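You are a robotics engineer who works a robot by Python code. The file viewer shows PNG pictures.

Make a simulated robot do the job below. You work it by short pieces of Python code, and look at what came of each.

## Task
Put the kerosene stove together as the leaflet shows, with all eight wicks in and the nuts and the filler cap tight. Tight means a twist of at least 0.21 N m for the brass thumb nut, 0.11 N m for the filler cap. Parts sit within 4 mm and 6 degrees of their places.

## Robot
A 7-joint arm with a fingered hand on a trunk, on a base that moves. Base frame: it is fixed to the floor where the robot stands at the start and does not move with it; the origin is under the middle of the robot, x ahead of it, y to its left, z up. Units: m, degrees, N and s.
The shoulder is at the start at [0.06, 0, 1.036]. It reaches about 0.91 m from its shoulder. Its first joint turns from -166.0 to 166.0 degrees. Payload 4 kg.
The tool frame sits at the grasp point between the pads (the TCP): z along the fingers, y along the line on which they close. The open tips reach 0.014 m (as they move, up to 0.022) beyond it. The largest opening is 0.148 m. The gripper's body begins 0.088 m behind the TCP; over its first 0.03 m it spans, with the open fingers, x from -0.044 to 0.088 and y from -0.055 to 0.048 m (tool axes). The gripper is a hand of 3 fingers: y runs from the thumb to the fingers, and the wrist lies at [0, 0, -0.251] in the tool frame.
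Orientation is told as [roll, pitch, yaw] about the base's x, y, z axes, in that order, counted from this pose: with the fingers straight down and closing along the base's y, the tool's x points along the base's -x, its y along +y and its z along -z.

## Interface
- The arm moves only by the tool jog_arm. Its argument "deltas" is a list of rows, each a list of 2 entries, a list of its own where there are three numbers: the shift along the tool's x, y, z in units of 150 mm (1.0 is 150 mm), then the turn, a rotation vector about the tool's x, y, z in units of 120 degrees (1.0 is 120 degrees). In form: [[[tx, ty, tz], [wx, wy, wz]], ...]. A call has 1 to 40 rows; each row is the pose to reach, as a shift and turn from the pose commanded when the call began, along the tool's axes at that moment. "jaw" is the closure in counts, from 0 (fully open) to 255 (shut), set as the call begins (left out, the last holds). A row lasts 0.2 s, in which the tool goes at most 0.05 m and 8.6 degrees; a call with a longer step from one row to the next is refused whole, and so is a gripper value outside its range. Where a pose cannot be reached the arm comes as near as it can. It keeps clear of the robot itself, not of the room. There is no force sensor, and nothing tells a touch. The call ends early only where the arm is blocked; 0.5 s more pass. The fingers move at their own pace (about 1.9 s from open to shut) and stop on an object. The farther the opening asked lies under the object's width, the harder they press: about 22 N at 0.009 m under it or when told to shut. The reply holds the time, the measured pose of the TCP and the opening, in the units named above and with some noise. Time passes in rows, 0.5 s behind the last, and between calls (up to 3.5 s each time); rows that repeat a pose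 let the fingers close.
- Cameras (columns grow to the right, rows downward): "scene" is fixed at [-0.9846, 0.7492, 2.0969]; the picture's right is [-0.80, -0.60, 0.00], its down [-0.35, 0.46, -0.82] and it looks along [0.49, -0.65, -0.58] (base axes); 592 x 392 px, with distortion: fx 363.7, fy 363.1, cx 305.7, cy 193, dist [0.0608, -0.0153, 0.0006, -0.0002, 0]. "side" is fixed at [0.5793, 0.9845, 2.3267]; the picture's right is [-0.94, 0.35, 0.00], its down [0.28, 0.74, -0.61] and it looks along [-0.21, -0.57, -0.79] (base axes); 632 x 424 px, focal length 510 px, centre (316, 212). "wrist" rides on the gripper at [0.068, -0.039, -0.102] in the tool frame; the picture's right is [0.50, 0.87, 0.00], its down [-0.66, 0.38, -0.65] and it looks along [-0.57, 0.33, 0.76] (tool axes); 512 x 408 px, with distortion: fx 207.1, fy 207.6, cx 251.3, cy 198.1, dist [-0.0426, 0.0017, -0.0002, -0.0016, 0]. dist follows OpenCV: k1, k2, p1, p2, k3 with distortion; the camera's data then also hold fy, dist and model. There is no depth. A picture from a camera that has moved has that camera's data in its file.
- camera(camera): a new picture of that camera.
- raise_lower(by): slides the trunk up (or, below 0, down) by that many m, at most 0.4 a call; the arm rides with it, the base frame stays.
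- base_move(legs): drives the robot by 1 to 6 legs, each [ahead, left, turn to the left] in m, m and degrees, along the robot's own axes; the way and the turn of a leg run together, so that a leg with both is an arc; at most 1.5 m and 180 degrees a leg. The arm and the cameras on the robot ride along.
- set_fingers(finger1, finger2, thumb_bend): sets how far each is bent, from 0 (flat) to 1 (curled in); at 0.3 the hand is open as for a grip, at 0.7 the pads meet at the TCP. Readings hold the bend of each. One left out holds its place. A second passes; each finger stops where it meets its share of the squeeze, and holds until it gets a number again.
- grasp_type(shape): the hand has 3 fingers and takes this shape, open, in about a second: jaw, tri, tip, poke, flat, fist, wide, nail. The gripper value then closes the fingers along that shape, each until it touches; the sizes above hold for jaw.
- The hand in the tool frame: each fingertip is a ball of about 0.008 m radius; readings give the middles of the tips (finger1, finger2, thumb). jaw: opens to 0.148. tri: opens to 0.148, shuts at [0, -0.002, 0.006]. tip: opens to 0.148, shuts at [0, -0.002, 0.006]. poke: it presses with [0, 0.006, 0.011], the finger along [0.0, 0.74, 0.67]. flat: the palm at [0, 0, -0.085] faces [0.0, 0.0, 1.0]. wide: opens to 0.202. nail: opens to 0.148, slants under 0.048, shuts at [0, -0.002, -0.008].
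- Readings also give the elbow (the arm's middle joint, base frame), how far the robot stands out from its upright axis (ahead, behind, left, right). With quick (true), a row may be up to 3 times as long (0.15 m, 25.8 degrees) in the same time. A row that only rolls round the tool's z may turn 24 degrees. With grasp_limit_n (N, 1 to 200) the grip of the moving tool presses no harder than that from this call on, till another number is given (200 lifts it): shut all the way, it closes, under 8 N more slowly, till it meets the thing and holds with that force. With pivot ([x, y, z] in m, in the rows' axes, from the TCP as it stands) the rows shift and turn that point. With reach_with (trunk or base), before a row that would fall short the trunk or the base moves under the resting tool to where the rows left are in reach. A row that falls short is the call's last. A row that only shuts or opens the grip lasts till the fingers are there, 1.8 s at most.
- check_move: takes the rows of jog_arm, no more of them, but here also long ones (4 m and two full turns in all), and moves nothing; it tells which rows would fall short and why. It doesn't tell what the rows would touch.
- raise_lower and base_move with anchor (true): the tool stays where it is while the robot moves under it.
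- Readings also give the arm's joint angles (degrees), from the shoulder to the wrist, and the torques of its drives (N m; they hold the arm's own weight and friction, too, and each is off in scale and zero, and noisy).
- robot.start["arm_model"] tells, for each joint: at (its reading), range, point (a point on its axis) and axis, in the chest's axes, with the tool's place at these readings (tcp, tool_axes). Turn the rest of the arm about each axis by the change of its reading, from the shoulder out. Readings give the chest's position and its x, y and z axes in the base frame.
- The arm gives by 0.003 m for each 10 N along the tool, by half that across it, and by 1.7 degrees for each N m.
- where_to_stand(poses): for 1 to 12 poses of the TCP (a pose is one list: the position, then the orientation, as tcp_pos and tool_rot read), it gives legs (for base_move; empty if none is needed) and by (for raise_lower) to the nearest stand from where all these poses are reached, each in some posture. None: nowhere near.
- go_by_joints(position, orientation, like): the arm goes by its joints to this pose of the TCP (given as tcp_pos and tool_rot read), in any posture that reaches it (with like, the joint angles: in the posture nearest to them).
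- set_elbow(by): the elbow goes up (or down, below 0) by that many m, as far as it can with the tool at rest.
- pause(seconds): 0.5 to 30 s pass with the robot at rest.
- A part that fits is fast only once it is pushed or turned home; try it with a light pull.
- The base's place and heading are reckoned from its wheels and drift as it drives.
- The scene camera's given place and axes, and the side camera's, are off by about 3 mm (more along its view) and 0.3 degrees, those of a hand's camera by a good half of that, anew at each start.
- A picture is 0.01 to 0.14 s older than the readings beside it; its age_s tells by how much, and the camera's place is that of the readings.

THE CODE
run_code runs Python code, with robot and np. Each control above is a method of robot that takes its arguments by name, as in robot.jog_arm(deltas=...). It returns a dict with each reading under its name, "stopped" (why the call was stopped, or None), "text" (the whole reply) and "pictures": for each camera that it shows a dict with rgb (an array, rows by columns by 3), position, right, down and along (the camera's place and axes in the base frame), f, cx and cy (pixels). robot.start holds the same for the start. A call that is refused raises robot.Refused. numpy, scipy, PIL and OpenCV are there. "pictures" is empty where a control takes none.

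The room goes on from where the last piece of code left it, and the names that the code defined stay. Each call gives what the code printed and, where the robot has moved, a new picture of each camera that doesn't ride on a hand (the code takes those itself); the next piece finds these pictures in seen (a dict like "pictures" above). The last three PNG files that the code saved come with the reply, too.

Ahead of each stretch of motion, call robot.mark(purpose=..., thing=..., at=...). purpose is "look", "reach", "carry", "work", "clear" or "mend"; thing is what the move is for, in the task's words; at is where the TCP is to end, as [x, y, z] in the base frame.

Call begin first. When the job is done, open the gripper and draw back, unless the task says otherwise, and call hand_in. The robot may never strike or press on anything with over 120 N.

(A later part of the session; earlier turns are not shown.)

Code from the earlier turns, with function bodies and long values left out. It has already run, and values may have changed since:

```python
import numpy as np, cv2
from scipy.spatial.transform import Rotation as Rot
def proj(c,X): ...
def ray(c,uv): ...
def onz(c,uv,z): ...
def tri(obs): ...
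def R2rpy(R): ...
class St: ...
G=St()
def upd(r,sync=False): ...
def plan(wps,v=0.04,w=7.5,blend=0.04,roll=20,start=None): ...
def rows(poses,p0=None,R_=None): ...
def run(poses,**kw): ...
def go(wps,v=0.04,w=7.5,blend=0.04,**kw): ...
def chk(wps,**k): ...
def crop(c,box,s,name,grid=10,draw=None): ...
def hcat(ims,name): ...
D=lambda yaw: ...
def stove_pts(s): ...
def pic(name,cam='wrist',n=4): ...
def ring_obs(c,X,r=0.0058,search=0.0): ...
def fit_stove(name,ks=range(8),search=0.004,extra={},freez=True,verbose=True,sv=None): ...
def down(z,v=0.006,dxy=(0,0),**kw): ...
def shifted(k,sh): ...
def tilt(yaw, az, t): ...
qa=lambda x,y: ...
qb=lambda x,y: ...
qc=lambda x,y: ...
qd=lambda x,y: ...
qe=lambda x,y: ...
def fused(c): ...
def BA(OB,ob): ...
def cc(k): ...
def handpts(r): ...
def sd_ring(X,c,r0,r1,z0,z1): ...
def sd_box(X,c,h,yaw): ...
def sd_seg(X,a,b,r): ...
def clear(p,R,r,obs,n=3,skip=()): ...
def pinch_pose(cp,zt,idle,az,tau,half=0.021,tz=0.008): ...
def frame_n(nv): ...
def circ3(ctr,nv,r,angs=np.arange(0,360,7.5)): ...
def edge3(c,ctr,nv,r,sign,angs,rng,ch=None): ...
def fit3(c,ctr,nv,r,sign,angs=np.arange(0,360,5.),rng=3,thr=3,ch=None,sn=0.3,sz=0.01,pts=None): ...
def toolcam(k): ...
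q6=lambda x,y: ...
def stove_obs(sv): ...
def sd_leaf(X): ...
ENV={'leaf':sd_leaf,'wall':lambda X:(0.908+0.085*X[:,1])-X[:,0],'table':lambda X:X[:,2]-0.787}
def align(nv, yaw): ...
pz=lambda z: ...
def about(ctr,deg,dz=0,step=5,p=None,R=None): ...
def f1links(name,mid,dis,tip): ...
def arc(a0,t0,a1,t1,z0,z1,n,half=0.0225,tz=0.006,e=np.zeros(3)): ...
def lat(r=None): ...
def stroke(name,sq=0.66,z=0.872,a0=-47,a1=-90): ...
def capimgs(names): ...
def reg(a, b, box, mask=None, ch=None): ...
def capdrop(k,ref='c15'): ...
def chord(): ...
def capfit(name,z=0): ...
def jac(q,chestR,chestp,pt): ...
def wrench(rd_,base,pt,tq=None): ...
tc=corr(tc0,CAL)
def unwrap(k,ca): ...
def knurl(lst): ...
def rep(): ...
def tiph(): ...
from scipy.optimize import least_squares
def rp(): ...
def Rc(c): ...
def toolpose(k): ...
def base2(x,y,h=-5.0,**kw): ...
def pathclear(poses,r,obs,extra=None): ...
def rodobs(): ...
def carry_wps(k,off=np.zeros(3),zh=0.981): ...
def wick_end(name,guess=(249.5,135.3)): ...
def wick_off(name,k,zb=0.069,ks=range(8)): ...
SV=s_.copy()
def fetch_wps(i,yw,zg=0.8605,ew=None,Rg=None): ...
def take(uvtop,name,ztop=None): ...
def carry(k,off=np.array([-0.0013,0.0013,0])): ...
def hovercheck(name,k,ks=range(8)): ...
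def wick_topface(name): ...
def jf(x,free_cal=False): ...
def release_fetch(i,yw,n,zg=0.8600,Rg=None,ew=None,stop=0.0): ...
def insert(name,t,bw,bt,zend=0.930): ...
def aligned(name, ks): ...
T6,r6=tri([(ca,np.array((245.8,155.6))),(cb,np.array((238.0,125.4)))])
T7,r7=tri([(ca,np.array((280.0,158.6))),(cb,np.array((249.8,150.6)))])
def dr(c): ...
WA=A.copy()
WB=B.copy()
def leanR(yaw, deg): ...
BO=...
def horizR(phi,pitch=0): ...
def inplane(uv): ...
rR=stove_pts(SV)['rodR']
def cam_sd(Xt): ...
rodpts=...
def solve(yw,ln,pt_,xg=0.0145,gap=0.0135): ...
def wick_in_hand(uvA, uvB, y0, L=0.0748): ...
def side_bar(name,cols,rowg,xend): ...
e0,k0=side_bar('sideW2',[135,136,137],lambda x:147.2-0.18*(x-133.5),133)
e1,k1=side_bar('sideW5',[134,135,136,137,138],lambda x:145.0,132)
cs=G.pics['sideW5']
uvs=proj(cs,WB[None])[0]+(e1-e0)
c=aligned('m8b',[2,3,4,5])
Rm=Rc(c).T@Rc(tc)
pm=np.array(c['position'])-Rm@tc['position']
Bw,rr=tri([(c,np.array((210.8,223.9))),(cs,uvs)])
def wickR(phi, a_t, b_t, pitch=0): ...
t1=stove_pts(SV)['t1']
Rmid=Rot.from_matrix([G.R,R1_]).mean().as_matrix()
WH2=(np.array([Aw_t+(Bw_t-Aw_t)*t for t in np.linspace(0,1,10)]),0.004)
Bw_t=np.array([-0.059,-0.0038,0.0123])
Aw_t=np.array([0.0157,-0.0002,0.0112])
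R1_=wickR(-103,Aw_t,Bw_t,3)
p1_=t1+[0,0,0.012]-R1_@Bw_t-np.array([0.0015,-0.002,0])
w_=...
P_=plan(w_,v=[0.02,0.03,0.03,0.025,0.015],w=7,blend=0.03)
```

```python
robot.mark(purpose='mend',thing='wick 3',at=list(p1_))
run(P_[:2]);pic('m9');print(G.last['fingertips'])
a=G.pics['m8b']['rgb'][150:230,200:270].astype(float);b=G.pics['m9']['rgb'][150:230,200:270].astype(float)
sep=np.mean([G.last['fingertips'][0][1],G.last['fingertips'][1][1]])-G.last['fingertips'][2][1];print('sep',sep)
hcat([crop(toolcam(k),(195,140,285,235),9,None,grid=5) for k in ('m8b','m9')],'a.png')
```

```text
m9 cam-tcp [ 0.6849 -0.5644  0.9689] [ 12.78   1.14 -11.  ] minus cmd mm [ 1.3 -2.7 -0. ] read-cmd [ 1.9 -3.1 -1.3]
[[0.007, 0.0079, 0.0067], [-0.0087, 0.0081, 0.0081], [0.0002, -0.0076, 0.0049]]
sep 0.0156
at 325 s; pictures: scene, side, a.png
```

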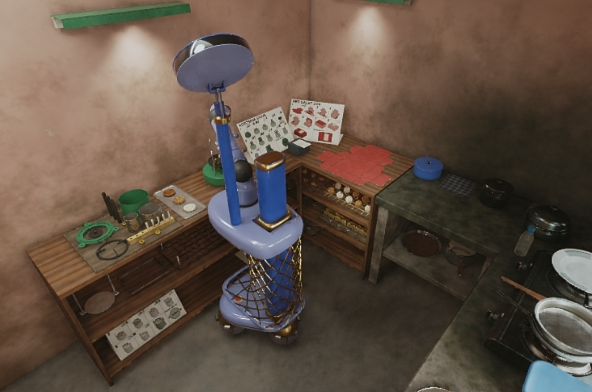

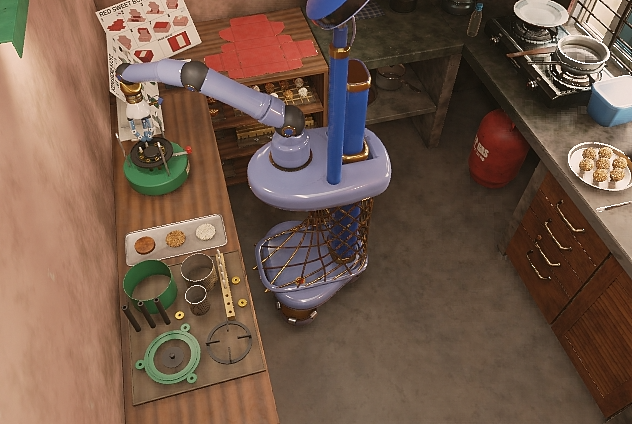

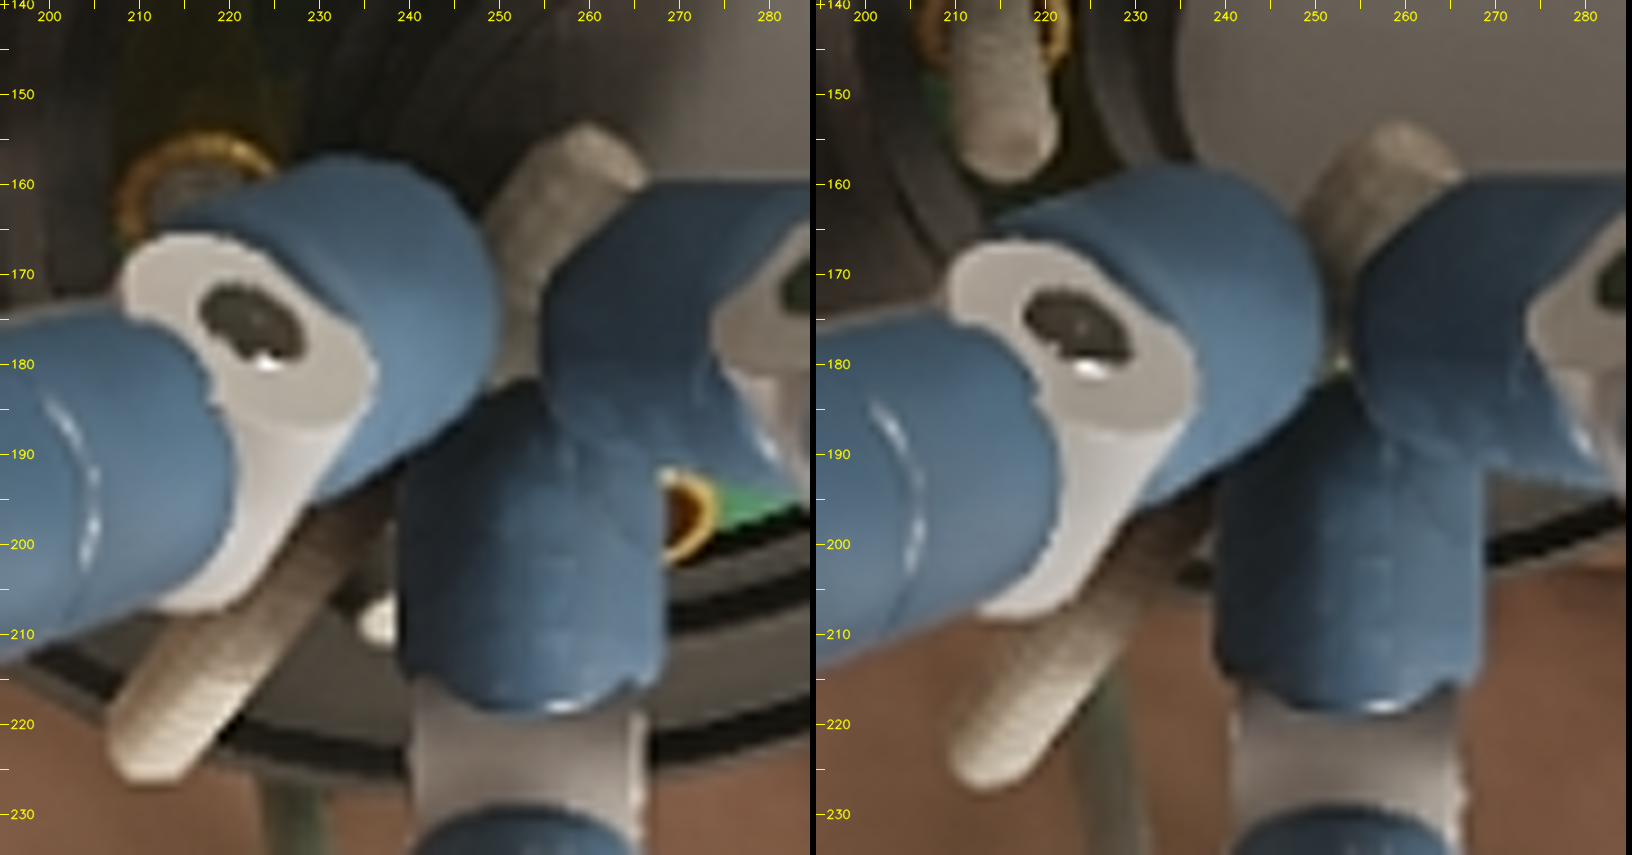

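```python
pic('m9b');r=upd(robot.pause(seconds=1.0));print(r['clock'],r['fingertips']);pic('m9c')
hcat([crop(toolcam(k),(195,140,285,235),7,None,grid=5) for k in ('m9','m9b','m9c')],'a.png')
```

```text
m9b cam-tcp [ 0.6849 -0.5644  0.9689] [ 12.78   1.14 -11.  ] minus cmd mm [ 1.3 -2.7 -0. ] read-cmd [ 1.9 -3.1 -1.3]
325.9 [[0.0071, 0.0056, 0.0066], [-0.0079, 0.0042, 0.0069], [-0.0004, -0.0103, 0.0066]]
m9c cam-tcp [ 0.6849 -0.5643  0.9689] [ 12.81   1.16 -11.  ] minus cmd mm [ 1.3 -2.6 -0. ] read-cmd [ 1.8 -3.  -1.3]
at 326 s; pictures: scene, side, a.png
```

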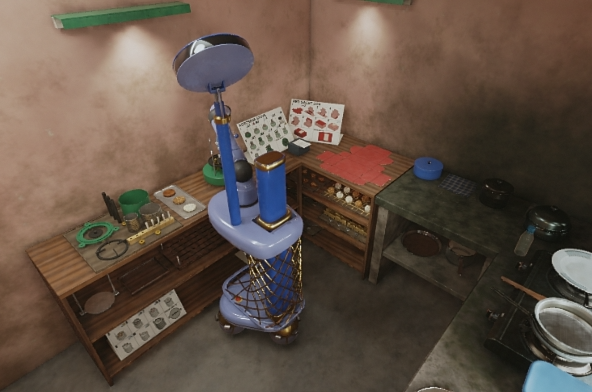

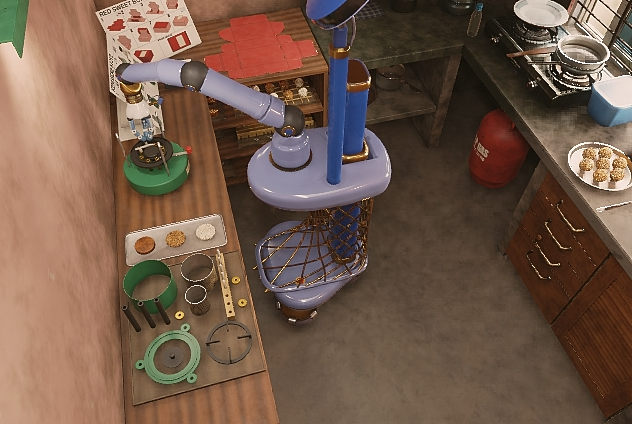

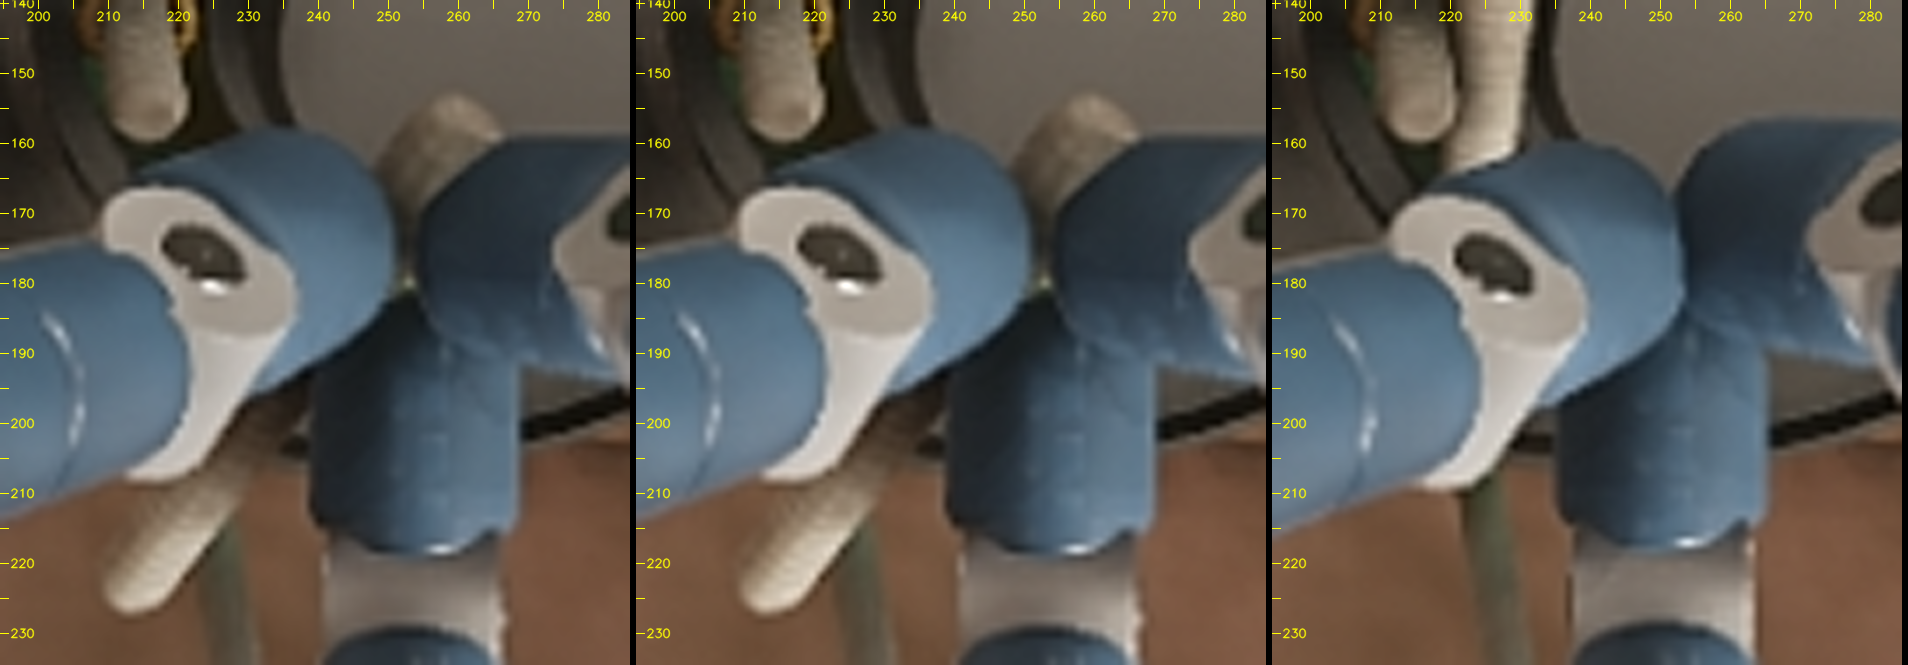

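```python
pic('n0');pic('sideW6',cam='side',n=8)
c=aligned('n0',[2,3,4,5])
crop(c,(170,80,320,220),7,'a.png',draw=[(WA[None],(255,0,0)),(WB[None],(255,0,0)),(T6[None],(0,255,0)),(T7[None],(0,255,0))])
hcat([crop(G.pics[k],(122,125,172,165),16,None,grid=5) for k in ('sideW2','sideW6')],'b.png')
```

```text
n0 cam-tcp [ 0.6849 -0.5643  0.9689] [ 12.81   1.16 -11.  ] minus cmd mm [ 1.3 -2.6 -0. ] read-cmd [ 1.8 -3.  -1.3]
n0 shift [ 1.1   0.32 -0.52] yaw 0.03
at 326 s; pictures: a.png, b.png
```

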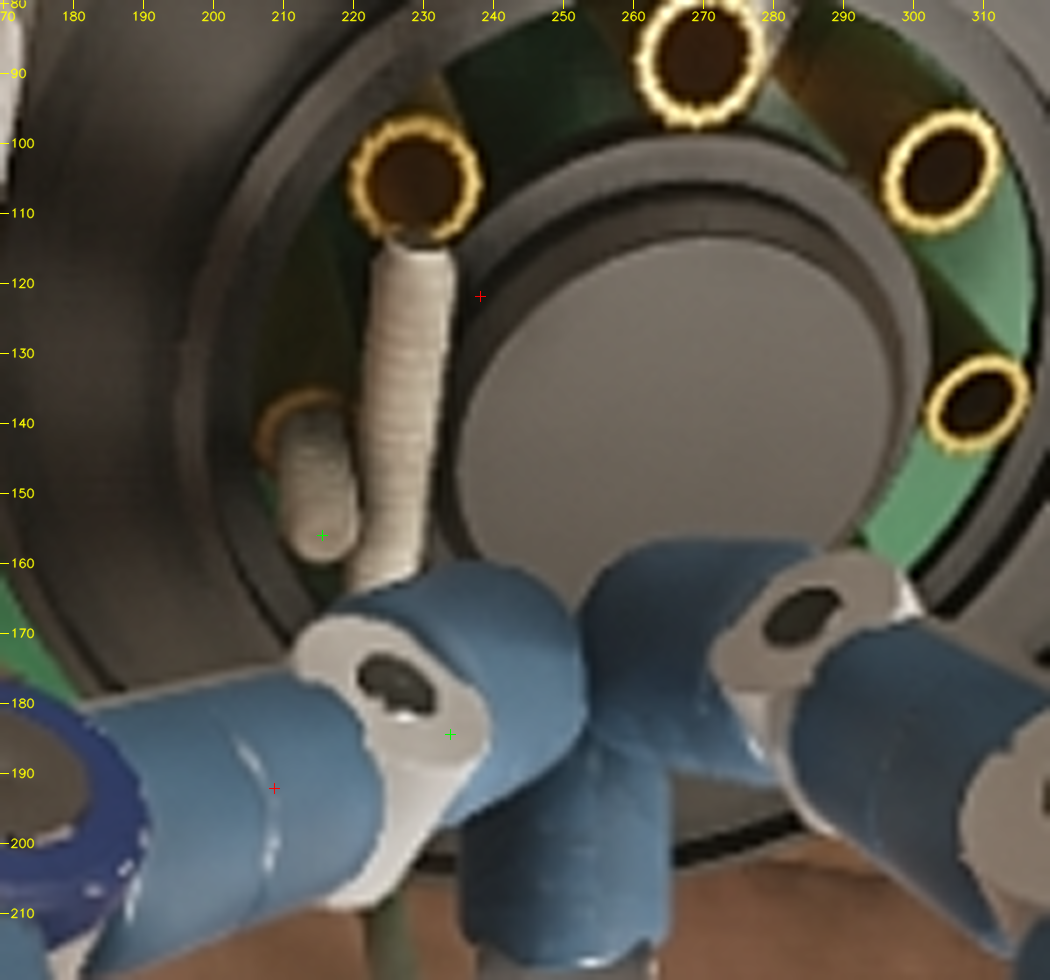

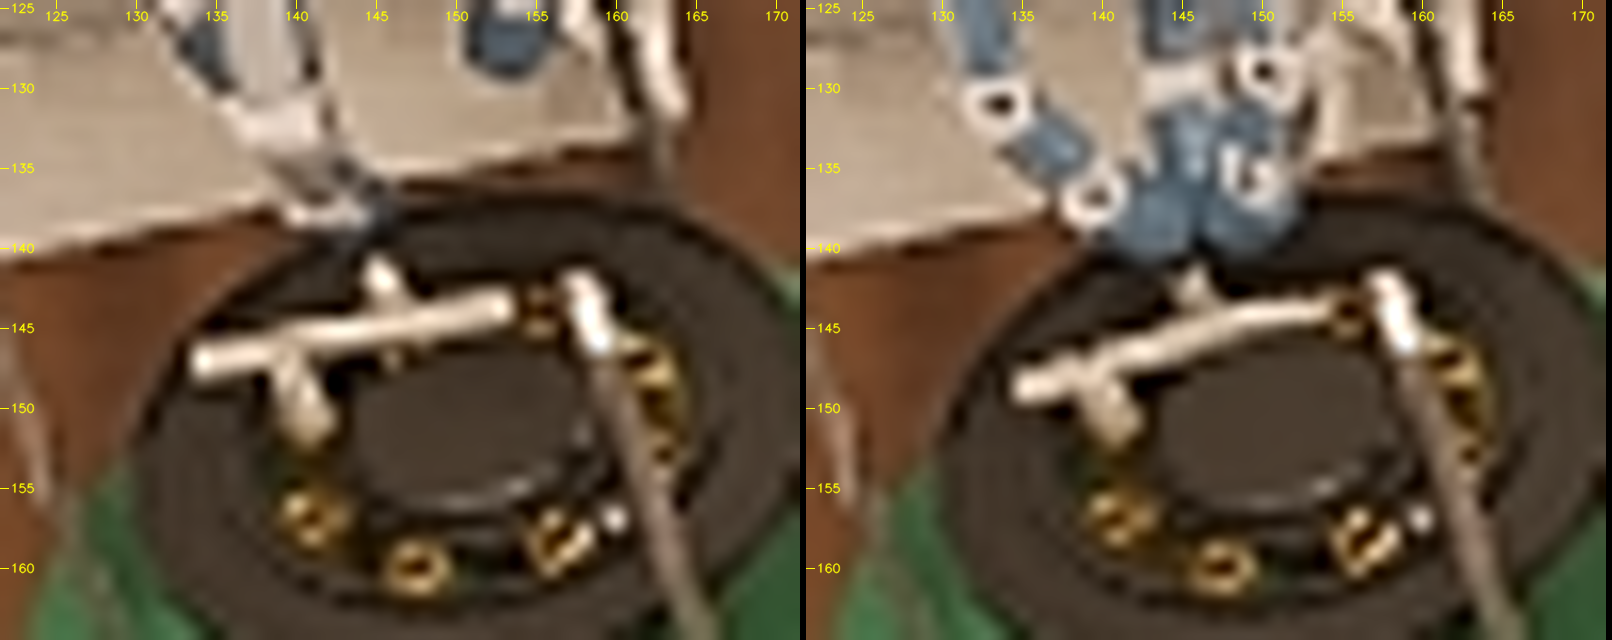

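```python
r=upd(robot.set_fingers(finger1=0.58,finger2=0.58,thumb_bend=0.55));print(r['fingertips'])
pic('n1',n=8);pic('sideW7',cam='side',n=12)
c=aligned('n1',[2,3,4,5])
crop(c,(185,90,285,220),8,'a.png',draw=[(WA[None],(255,0,0)),(WB[None],(255,0,0)),(T6[None],(0,255,0)),(T7[None],(0,255,0))])
hcat([crop(G.pics[k],(128,135,163,160),24,None,grid=5) for k in ('sideW2','sideW7')],'b.png')
```

```text
[[0.0161, 0.0095, 0.0056], [-0.0169, 0.0102, 0.006], [-0.0012, -0.0259, 0.0051]]
n1 cam-tcp [ 0.6849 -0.5643  0.9689] [ 12.81   1.16 -11.  ] minus cmd mm [ 1.3 -2.6 -0. ] read-cmd [ 1.9 -3.  -1.3]
n1 shift [ 1.14  0.31 -0.47] yaw 0.04
at 327 s; pictures: scene, side, a.png, b.png
```

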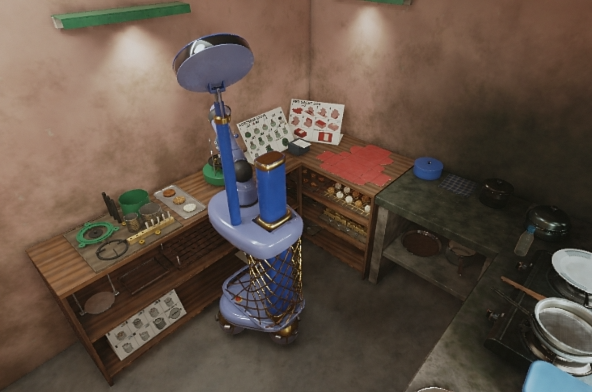

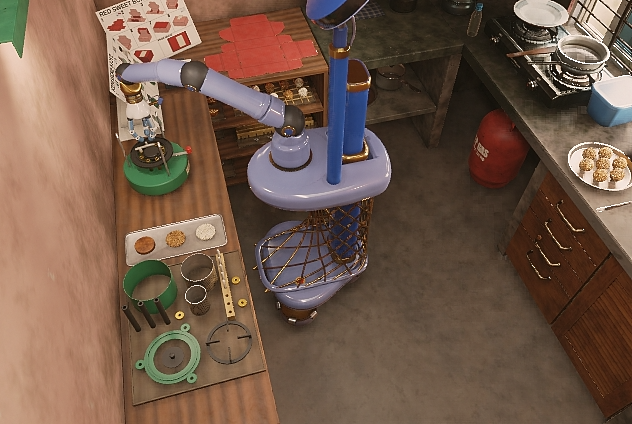

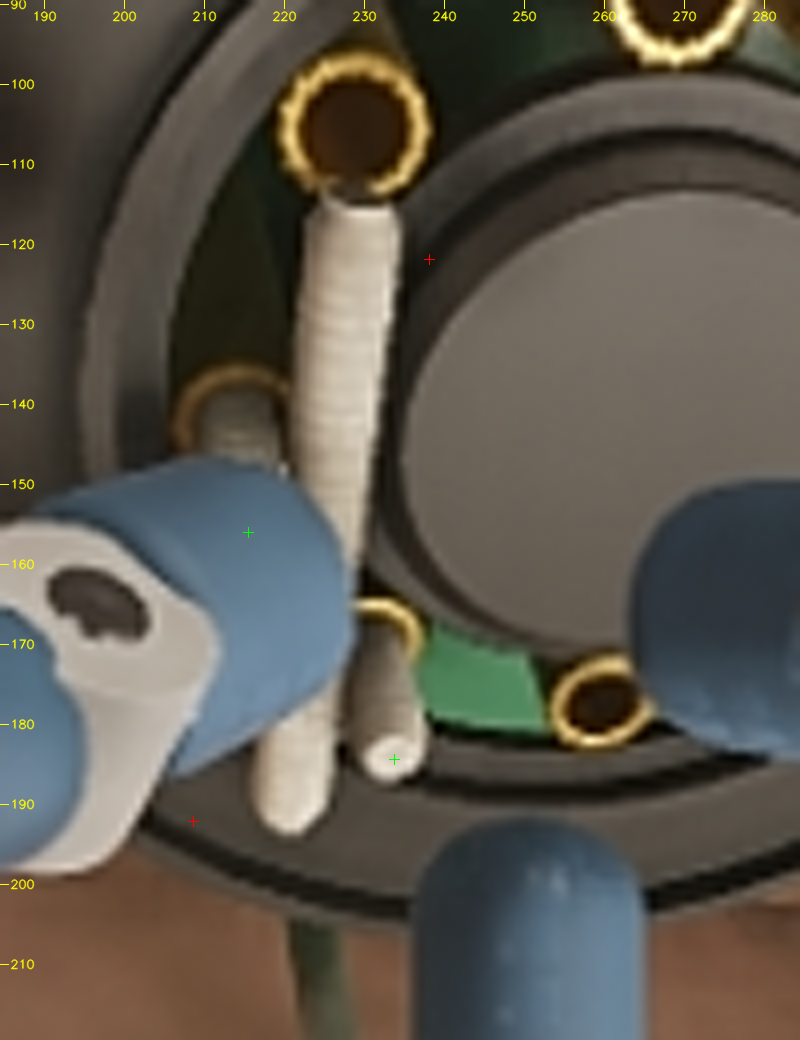

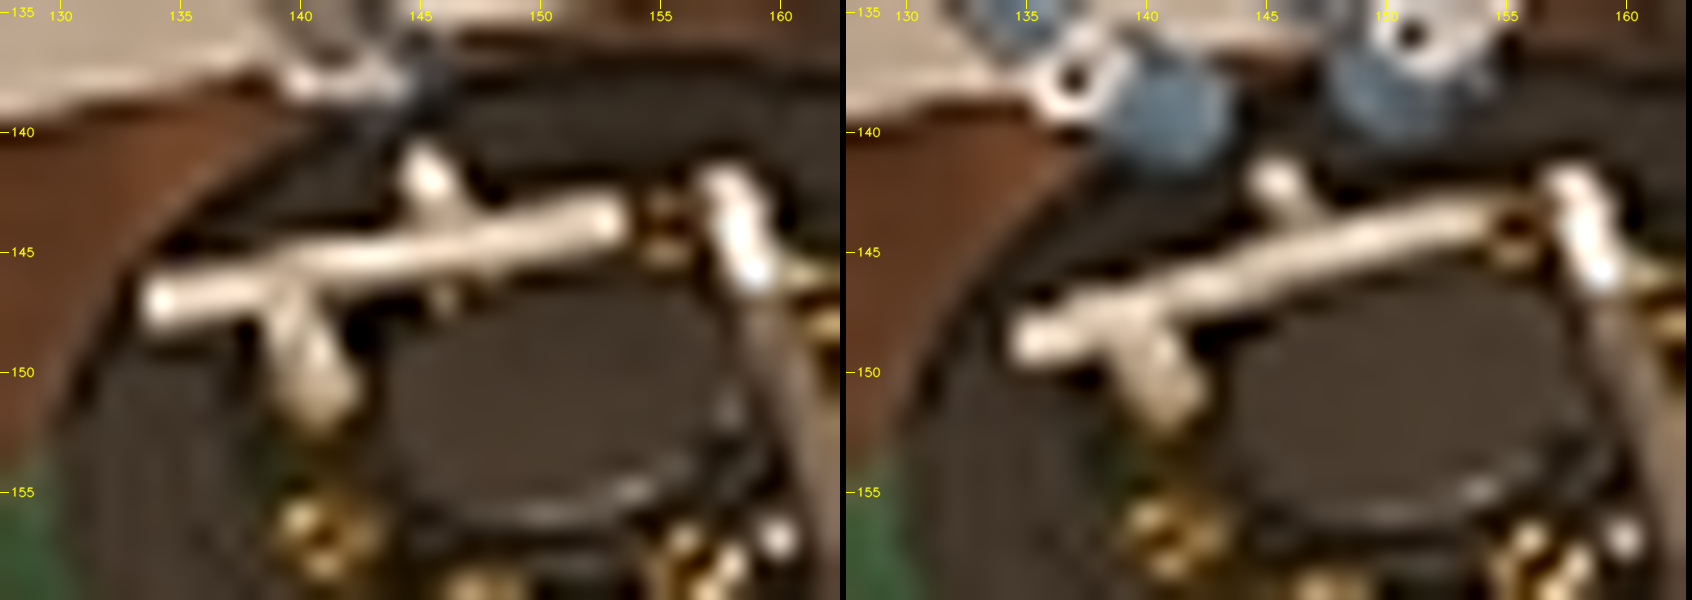

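```python
cs=G.pics['sideW7'];sh2=proj(cs,WB[None])[0]-np.array((133.43,147.25));print(sh2,proj(cs,WA[None])[0]-np.array((153.6,143.5)))
A2,ra=tri([(c,np.array((228.7,113.0))),(cs,np.array((154.5,143.1))+sh2)]);B2,rb=tri([(c,np.array((220.6,191.6))),(cs,np.array((134.25,149.05))+sh2)])
print(A2,ra,B2,rb,np.linalg.norm(A2-B2))
for za in (0.907,0.909,0.911):
  for zb in (0.915,0.917,0.919):
    a_,b_=onz(c,(228.7,113.0),za),onz(c,(220.6,191.6),zb);u_=(b_-a_)/np.linalg.norm(b_-a_)
    X=a_+np.linspace(0,1,60)[:,None]*(b_-a_)
    print(za,zb,a_,b_,round(np.linalg.norm(a_-b_),4),{k:round(float(f_(X).min()-0.004)*1e3,1) for k,f_ in BO.items() if k in('boss','lip','w6','w7')})
```

```text
[2.9534 1.5187] [2.2988 1.5249]
[ 0.664  -0.5755  0.9107] [array([ 0.9, -2. ]), array([-0.4, -0.1])] [ 0.741  -0.5645  0.9148] [array([-0.2,  0.3]), array([0.1, 0. ])] 0.07786311390705804
0.907 0.915 [ 0.667  -0.5749  0.907 ] [ 0.7404 -0.5644  0.915 ] 0.0746 {'boss': 3.3, 'lip': -1.6, 'w6': 1.2, 'w7': 0.8}
0.907 0.917 [ 0.667  -0.5749  0.907 ] [ 0.7386 -0.5651  0.917 ] 0.0729 {'boss': 3.4, 'lip': 0.3, 'w6': 1.1, 'w7': 1.1}
0.907 0.919 [ 0.667  -0.5749  0.907 ] [ 0.7368 -0.5657  0.919 ] 0.0714 {'boss': 3.5, 'lip': 2.2, 'w6': 0.9, 'w7': 1.4}
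0.909 0.915 [ 0.6663 -0.5754  0.909 ] [ 0.7404 -0.5644  0.915 ] 0.0752 {'boss': 3.5, 'lip': -1.3, 'w6': 1.0, 'w7': 0.9}
0.909 0.917 [ 0.6663 -0.5754  0.909 ] [ 0.7386 -0.5651  0.917 ] 0.0735 {'boss': 3.7, 'lip': 0.6, 'w6': 0.8, 'w7': 1.2}
0.909 0.919 [ 0.6663 -0.5754  0.909 ] [ 0.7368 -0.5657  0.919 ] 0.0719 {'boss': 3.8, 'lip': 2.5, 'w6': 0.7, 'w7': 1.5}
0.911 0.915 [ 0.6655 -0.5758  0.911 ] [ 0.7404 -0.5644  0.915 ] 0.0759 {'boss': 3.8, 'lip': -1.0, 'w6': 0.8, 'w7': 1.0}
0.911 0.917 [ 0.6655 -0.5758  0.911 ] [ 0.7386 -0.5651  0.917 ] 0.0741 {'boss': 3.9, 'lip': 0.8, 'w6': 0.6, 'w7': 1.3}
0.911 0.919 [ 0.6655 -0.5758  0.911 ] [ 0.7368 -0.5657  0.919 ] 0.0724 {'boss': 4.0, 'lip': 2.7, 'w6': 0.4, 'w7': 1.6}
at 327 s; pictures: none, as the robot has not moved
```

```python
A2=np.array([0.6666,-0.5752,0.908]);B2=np.array([0.7400,-0.5645,0.9156])
def e2e(TA,TB,r_th,r_f1,roll=0):
    # tool pose that puts the thumb tip at TA and finger 1 on the line to TB
    a=np.array([0,-r_th,0.006]);b=np.array([0.866*r_f1,0.5*r_f1,0.006]);d=(b-a)/np.linalg.norm(b-a);z=np.array([0,0,1.]);Mt=np.c_[d,z,np.cross(d,z)]
    u=(TB-TA)/np.linalg.norm(TB-TA);dn=np.array([0,0,-1.]);dn=dn-u*(dn@u);dn/=np.linalg.norm(dn);Mw=np.c_[u,dn,np.cross(u,dn)]
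    R_=Rot.from_rotvec(u*np.radians(roll)).as_matrix()@Mw@Mt.T;return TA-R_@a,R_
def fullclear(p_,R_,r_,obs):
    out=clear(p_,R_,r_,obs,n=4);cm=1e9
    for k in('rodB','rodL','rodR'):
        q=stove_pts(SV)[k];X=rodpts-np.r_[rR[:2],0]+np.r_[q[:2],0];cm=min(cm,min(cam_sd((X-p_)@R_)))
    return out,round(cm*1e3,1)
o=stove_pts(SV)
BO['t5']=lambda X:sd_ring(X,o['t5'][:2],0.005,0.007,0.89,0.905)
u2=(B2-A2)/np.linalg.norm(B2-A2)
TA=A2-u2*0.0095;TA[2]=0.913;TB=B2+u2*0.0105;TB[2]=0.9175
pe,Re=e2e(TA,TB,0.0545,0.0545);print(pe,R2rpy(Re),np.linalg.norm(TB-TA))
print(fullclear(pe,Re,[0.0545,0.045,0.0545],BO))
ph=pe+[0,0,0.03]
w_=[(np.array([0.690,-0.555,0.985]),D(-60)),(ph+[0,0,0.02],Re),(ph,Re)]
P_=plan(w_,v=0.02,w=7.5,blend=0.02);print(len(P_),pathclear(P_,[0.0545,0.045,0.0545],BO),clear(G.p,G.R,[0.0545,0.045,0.0545],BO))
print(chk(w_))
```

```text
[ 0.7075 -0.5968  0.9212] [   2.3723    1.3689 -111.677 ] 0.09417921423746194
([(-0.2, 't5', 'th-d'), (0.4, 'lip', 'th-d'), (0.6, 'olip', 'f1-d'), (0.9, 'floor', 'th-d')], np.float64(28.6))
16 (1.9, 'rodR', 'th-p', array([ 0.687, -0.558,  0.978])) [(24.5, 'rodB', 'f2-p'), (30.4, 'olip', 'th-d'), (31.0, 'rodR', 'body')]
every row is in reach
fingertips at the last pose, as now bent (base frame): [[0.724, -0.586, 0.946], [0.713, -0.617, 0.946], [0.685, -0.588, 0.945]]
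at 327 s; pictures: scene, side
```

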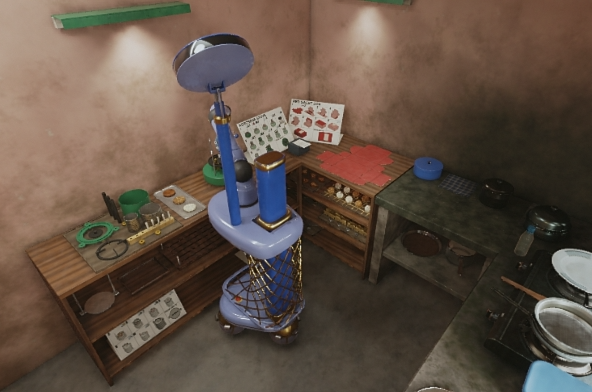

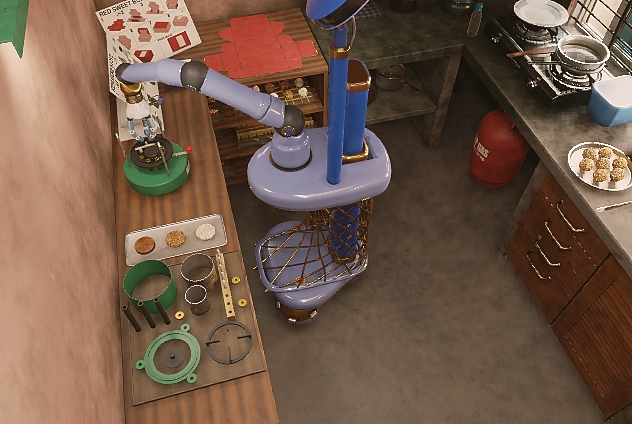

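```python
ph=pe+[0,0,0.022];e=np.array([0.0012,-0.002,0])
w_=[(np.array([0.690,-0.540,0.98]),D(-30)),(np.array([0.693,-0.545,0.978]),D(-95)),(ph+[0,0,0.02]-e,Re),(ph-e,Re)]
P_=plan(w_,v=0.02,w=7.5,blend=0.015);cl=pathclear(P_,[0.0545,0.045,0.0545],BO);print(len(P_),cl)
assert cl[0]>6
robot.mark(purpose='mend',thing='wick 3',at=list(pe))
r=upd(robot.set_fingers(finger1=0.45,finger2=0.50,thumb_bend=0.45))
run(P_,grasp_limit_n=5);print(G.last['bend'],G.last['fingertips'])
pic('n2',n=8);c2_=aligned('n2',[0,1,2,3,4]);c1_=aligned('n1',[2,3,4,5])
crop(c2_,(170,75,335,185),9,'a.png',draw=[(A2[None],(255,0,0)),(B2[None],(255,0,0)),(T6[None],(0,255,0)),(T7[None],(0,255,0))])
```

```text
17 (11.7, 'rodB', 'f1-p', array([ 0.706, -0.595,  0.953]))
[0.45, 0.5, 0.45] [[0.0464, 0.0266, 0.0054], [-0.0394, 0.0214, 0.0061], [-0.0002, -0.0532, 0.0054]]
n2 cam-tcp [ 0.707  -0.5965  0.943 ] [   2.68    1.47 -111.88] minus cmd mm [ 0.7 -1.8 -0.2] read-cmd [ 1.8 -1.4  0.1]
n2 shift [-0.72  1.    0.02] yaw -0.05
n1 shift [ 1.14  0.31 -0.47] yaw 0.04
at 332 s; pictures: scene, side, a.png
```

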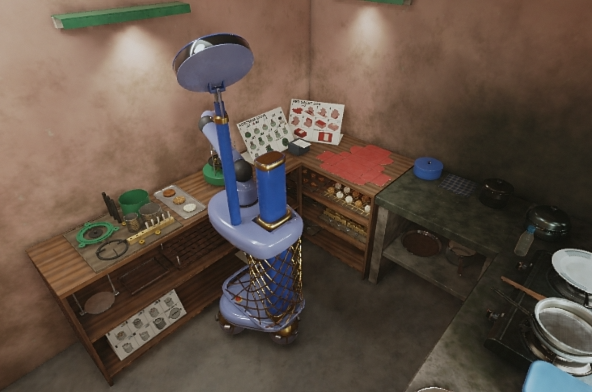

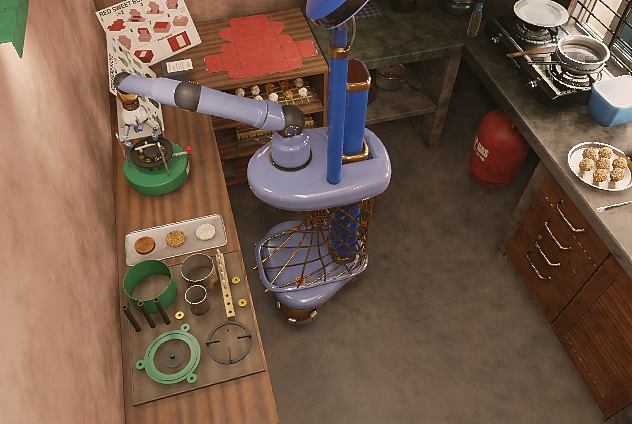

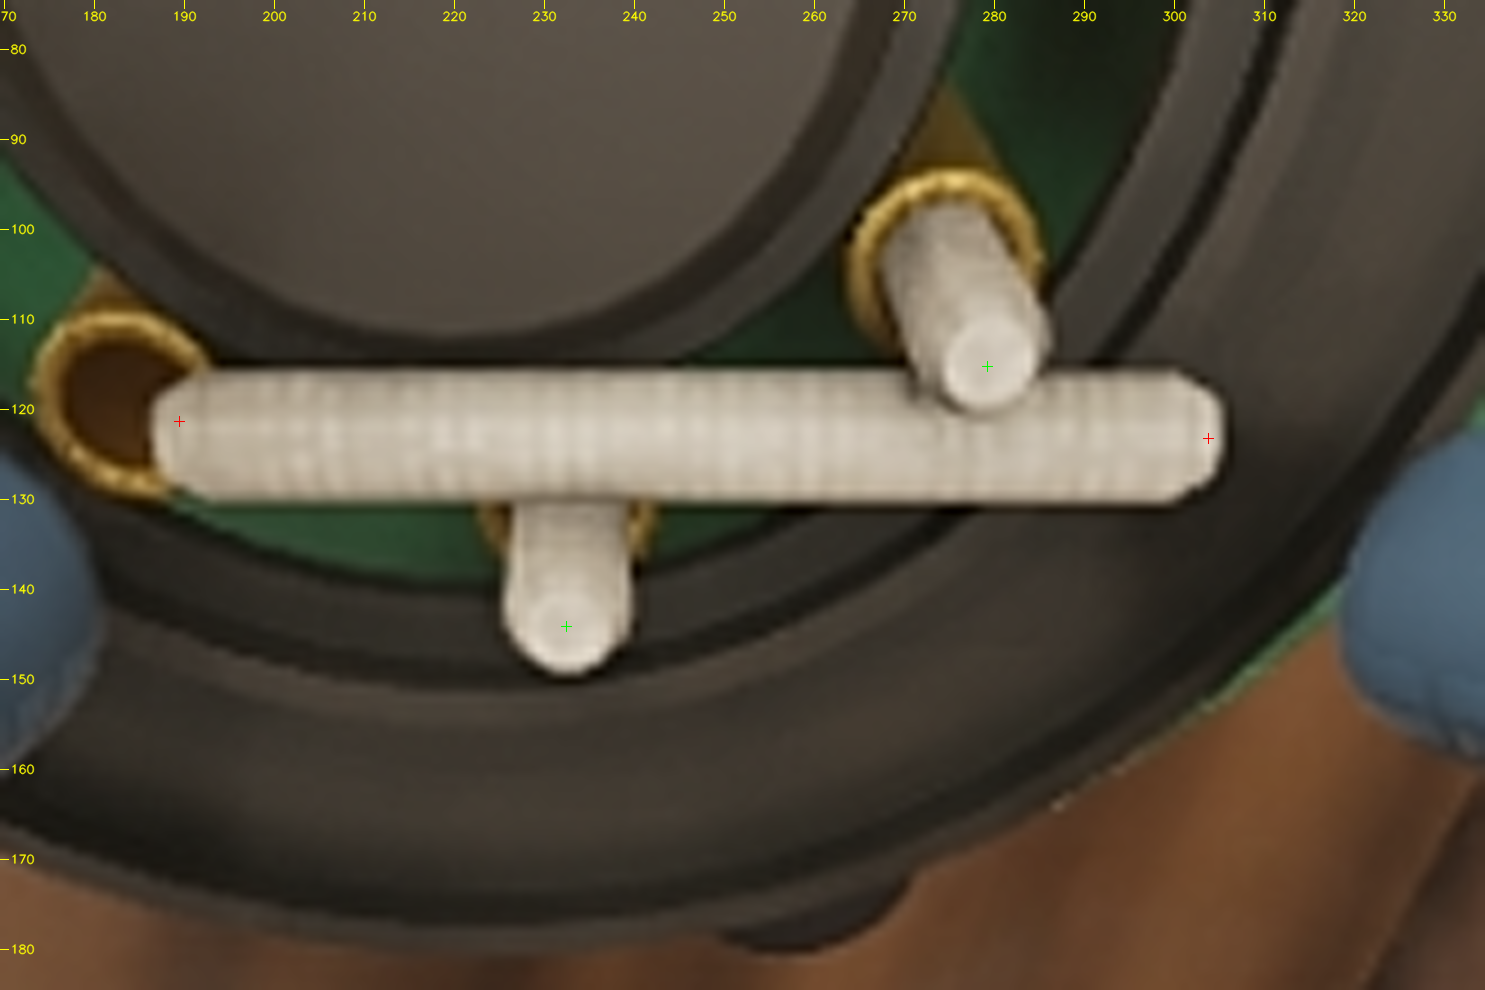

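```python
A3,ra=tri([(c1_,np.array((228.7,112.7))),(c2_,np.array((187.4,123.0)))]);B3,rb=tri([(c1_,np.array((220.6,191.8))),(c2_,np.array((304.7,123.0)))])
print(A3,ra,B3,rb,np.linalg.norm(A3-B3))
Rm=Rc(c2_).T@Rc(tc);pm=np.array(c2_['position'])-Rm@tc['position'];print(pm,pm-G.p)
ft=np.array(G.last['fingertips']);print([(pm+Rm@f_).round(4) for f_ in ft])
hcat([crop(c1_,(212,95,248,130),20,None,grid=5,draw=[(A3[None],(255,0,0))]),crop(toolcam('n2'),(130,110,190,170),11.7,None,draw=[(ft[2][None],(255,0,0))]),crop(toolcam('n2'),(310,110,370,170),11.7,None,draw=[(ft[0][None],(255,0,0))])],'a.png')
```

```text
[ 0.6656 -0.5757  0.9101] [array([ 0., -0.]), array([0., 0.])] [ 0.7407 -0.5644  0.9151] [array([-0. ,  0.1]), array([-0.1, -0.1])] 0.07608440529357588
[ 0.7083 -0.5974  0.9432] [ 0.0019 -0.0026 -0.0001]
[array([ 0.7505, -0.5642,  0.9401]), array([ 0.7138, -0.6419,  0.9371]), array([ 0.6592, -0.5777,  0.9353])]
at 332 s; pictures: none, as the robot has not moved
```

```python
def sph(cam,X,r):
    v=X-cam['position'];v/=np.linalg.norm(v);return circ3(X,v,r)
T=toolcam('n2')
hcat([crop(T,(130,110,190,170),11,None,draw=[(ft[2][None],(255,0,0)),(sph(T,ft[2],0.008),(255,0,0))]),crop(T,(310,110,370,170),11,None,draw=[(ft[0][None],(255,0,0)),(sph(T,ft[0],0.008),(255,0,0))])],'a.png')
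```

```text
at 332 s; pictures: a.png
```

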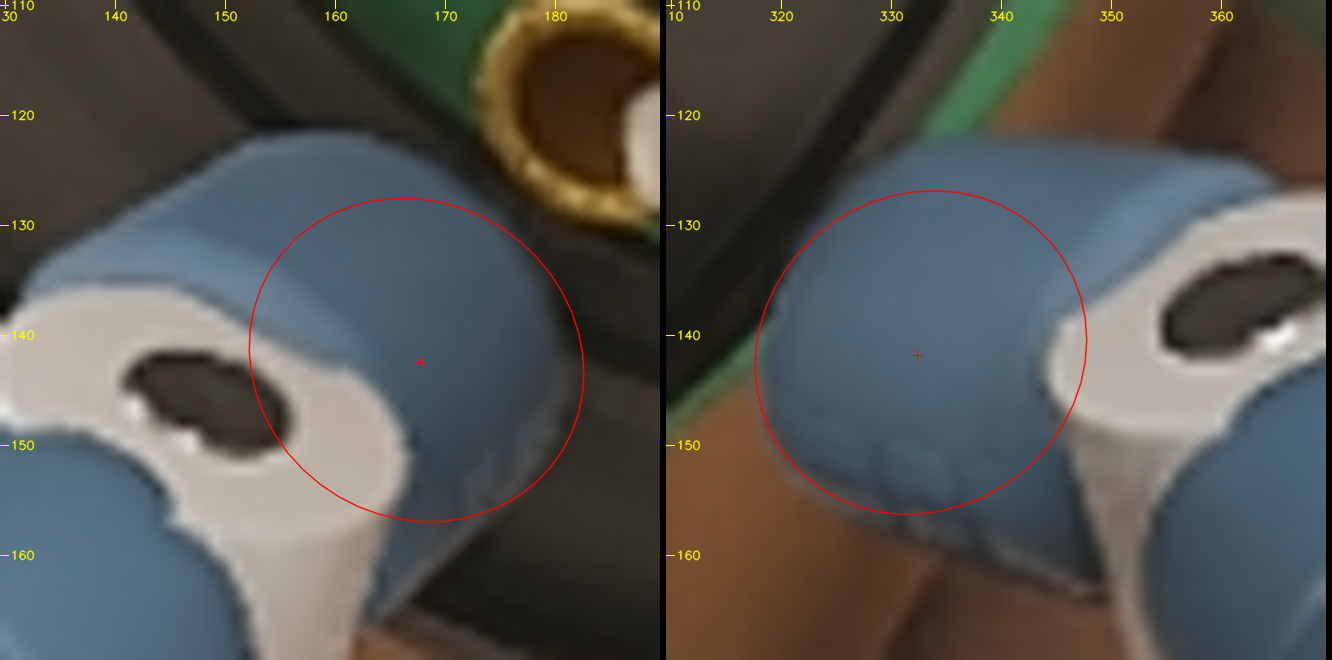

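```python
r=upd(robot.set_fingers(finger1=0.44));print(r['fingertips'])
u3=(B3-A3)/np.linalg.norm(B3-A3);n3=np.array([-u3[1],u3[0],0]);n3/=np.linalg.norm(n3)
Af=A3+u3*0.0005;Bf=B3-u3*0.0005
TA=Af-u3*0.0095+n3*0.0012;TA[2]=0.9125;TB=Bf+u3*0.011+n3*0.0018;TB[2]=0.9165
pe,Re=e2e(TA,TB,0.0542,0.056);print(pe,R2rpy(Re),fullclear(pe,Re,[0.056,0.045,0.0542],BO))
e=pm-G.p;tq0=np.array(G.last['joint torques'])
go([(pe-e+[0,0,0.012],Re),(pe-e,Re)],v=0.004,blend=0.002)
pic('n3',n=8);c3_=aligned('n3',[0,1,2,3,4]);Rm=Rc(c3_).T@Rc(tc);pm=np.array(c3_['position'])-Rm@tc['position']
print(pm,((pe-pm)*1e3).round(1),G.last['fingertips'],wrench(G.last,tq0,G.p).round(1))
ft=np.array(G.last['fingertips']);print([(pm+Rm@f_).round(4) for f_ in ft])
crop(c3_,(130,95,375,185),7,'a.png',draw=[(A3[None],(255,0,0)),(B3[None],(255,0,0))])
```

```text
[[0.0472, 0.0287, 0.0059], [-0.0394, 0.0214, 0.0061], [-0.0002, -0.0532, 0.0054]]
[ 0.7066 -0.5959  0.9205] [   2.0686    1.22   -111.6442] ([(-0.7, 't5', 'th-d'), (0.4, 'olip', 'f1-d'), (0.5, 'lip', 'th-d'), (0.6, 'floor', 'th-d')], np.float64(28.5))
n3 cam-tcp [ 0.7051 -0.595   0.9222] [   2.19    1.31 -111.81] minus cmd mm [ 0.4 -1.8  1.7] read-cmd [ 2.2 -1.6  0.2]
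n3 shift [-0.25  0.38  0.01] yaw -0.11
[ 0.7062 -0.5954  0.9215] [ 0.4 -0.5 -1. ] [[0.0472, 0.0287, 0.0059], [-0.0394, 0.0214, 0.0061], [-0.0002, -0.0532, 0.0054]] [-0.3 -0.2 -0.3  0.  -0.  -0. ]
[array([ 0.7507, -0.5622,  0.9178]), array([ 0.7117, -0.6398,  0.9153]), array([ 0.6571, -0.5757,  0.914 ])]
at 335 s; pictures: scene, side, a.png
```

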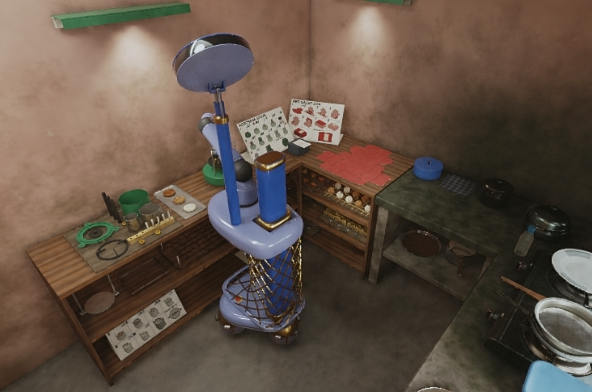

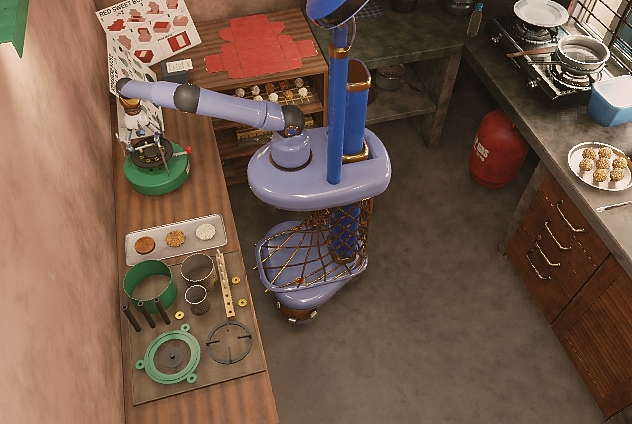

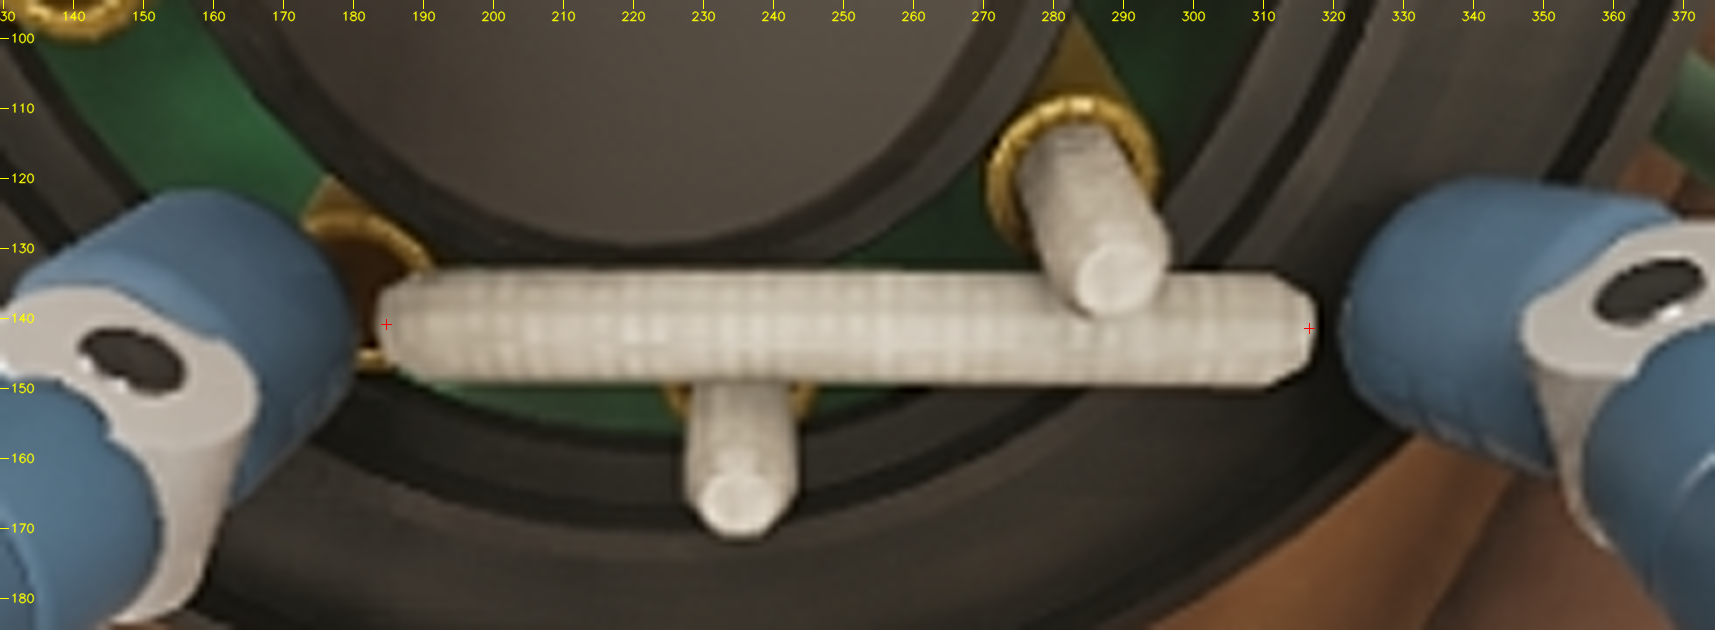

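```python
go([(G.p+u3*0.0006*[1,1,0]+n3*0.0008+[0,0,-0.0032],G.R)],v=0.002)
pic('n4',n=8);c3_=aligned('n4',[0,1,2,3,4]);Rm=Rc(c3_).T@Rc(tc);pm=np.array(c3_['position'])-Rm@tc['position']
print(pm,((pm-G.p)*1e3).round(1),G.last['fingertips'],wrench(G.last,tq0,G.p).round(1))
ft=np.array(G.last['fingertips']);print([(pm+Rm@f_).round(4) for f_ in ft])
crop(c3_,(130,95,375,185),7,'a.png',draw=[(A3[None],(255,0,0)),(B3[None],(255,0,0))])
```

```text
n4 cam-tcp [ 0.7058 -0.594   0.921 ] [   1.67    1.25 -111.7 ] minus cmd mm [ 0.6 -1.6  3.7] read-cmd [ 1.8 -2.4  3.2]
n4 shift [-0.22  0.37  0.25] yaw -0.02
[ 0.7066 -0.5948  0.9205] [ 1.4 -2.4  3.2] [[0.0472, 0.0287, 0.0059], [-0.0394, 0.0214, 0.0061], [-0.0002, -0.0532, 0.0054]] [ 0.9  0.6 -5.3  0.  -0.  -0.1]
[array([ 0.7509, -0.5615,  0.9164]), array([ 0.7121, -0.6392,  0.9142]), array([ 0.6573, -0.5752,  0.9136])]
at 336 s; pictures: scene, side, a.png
```

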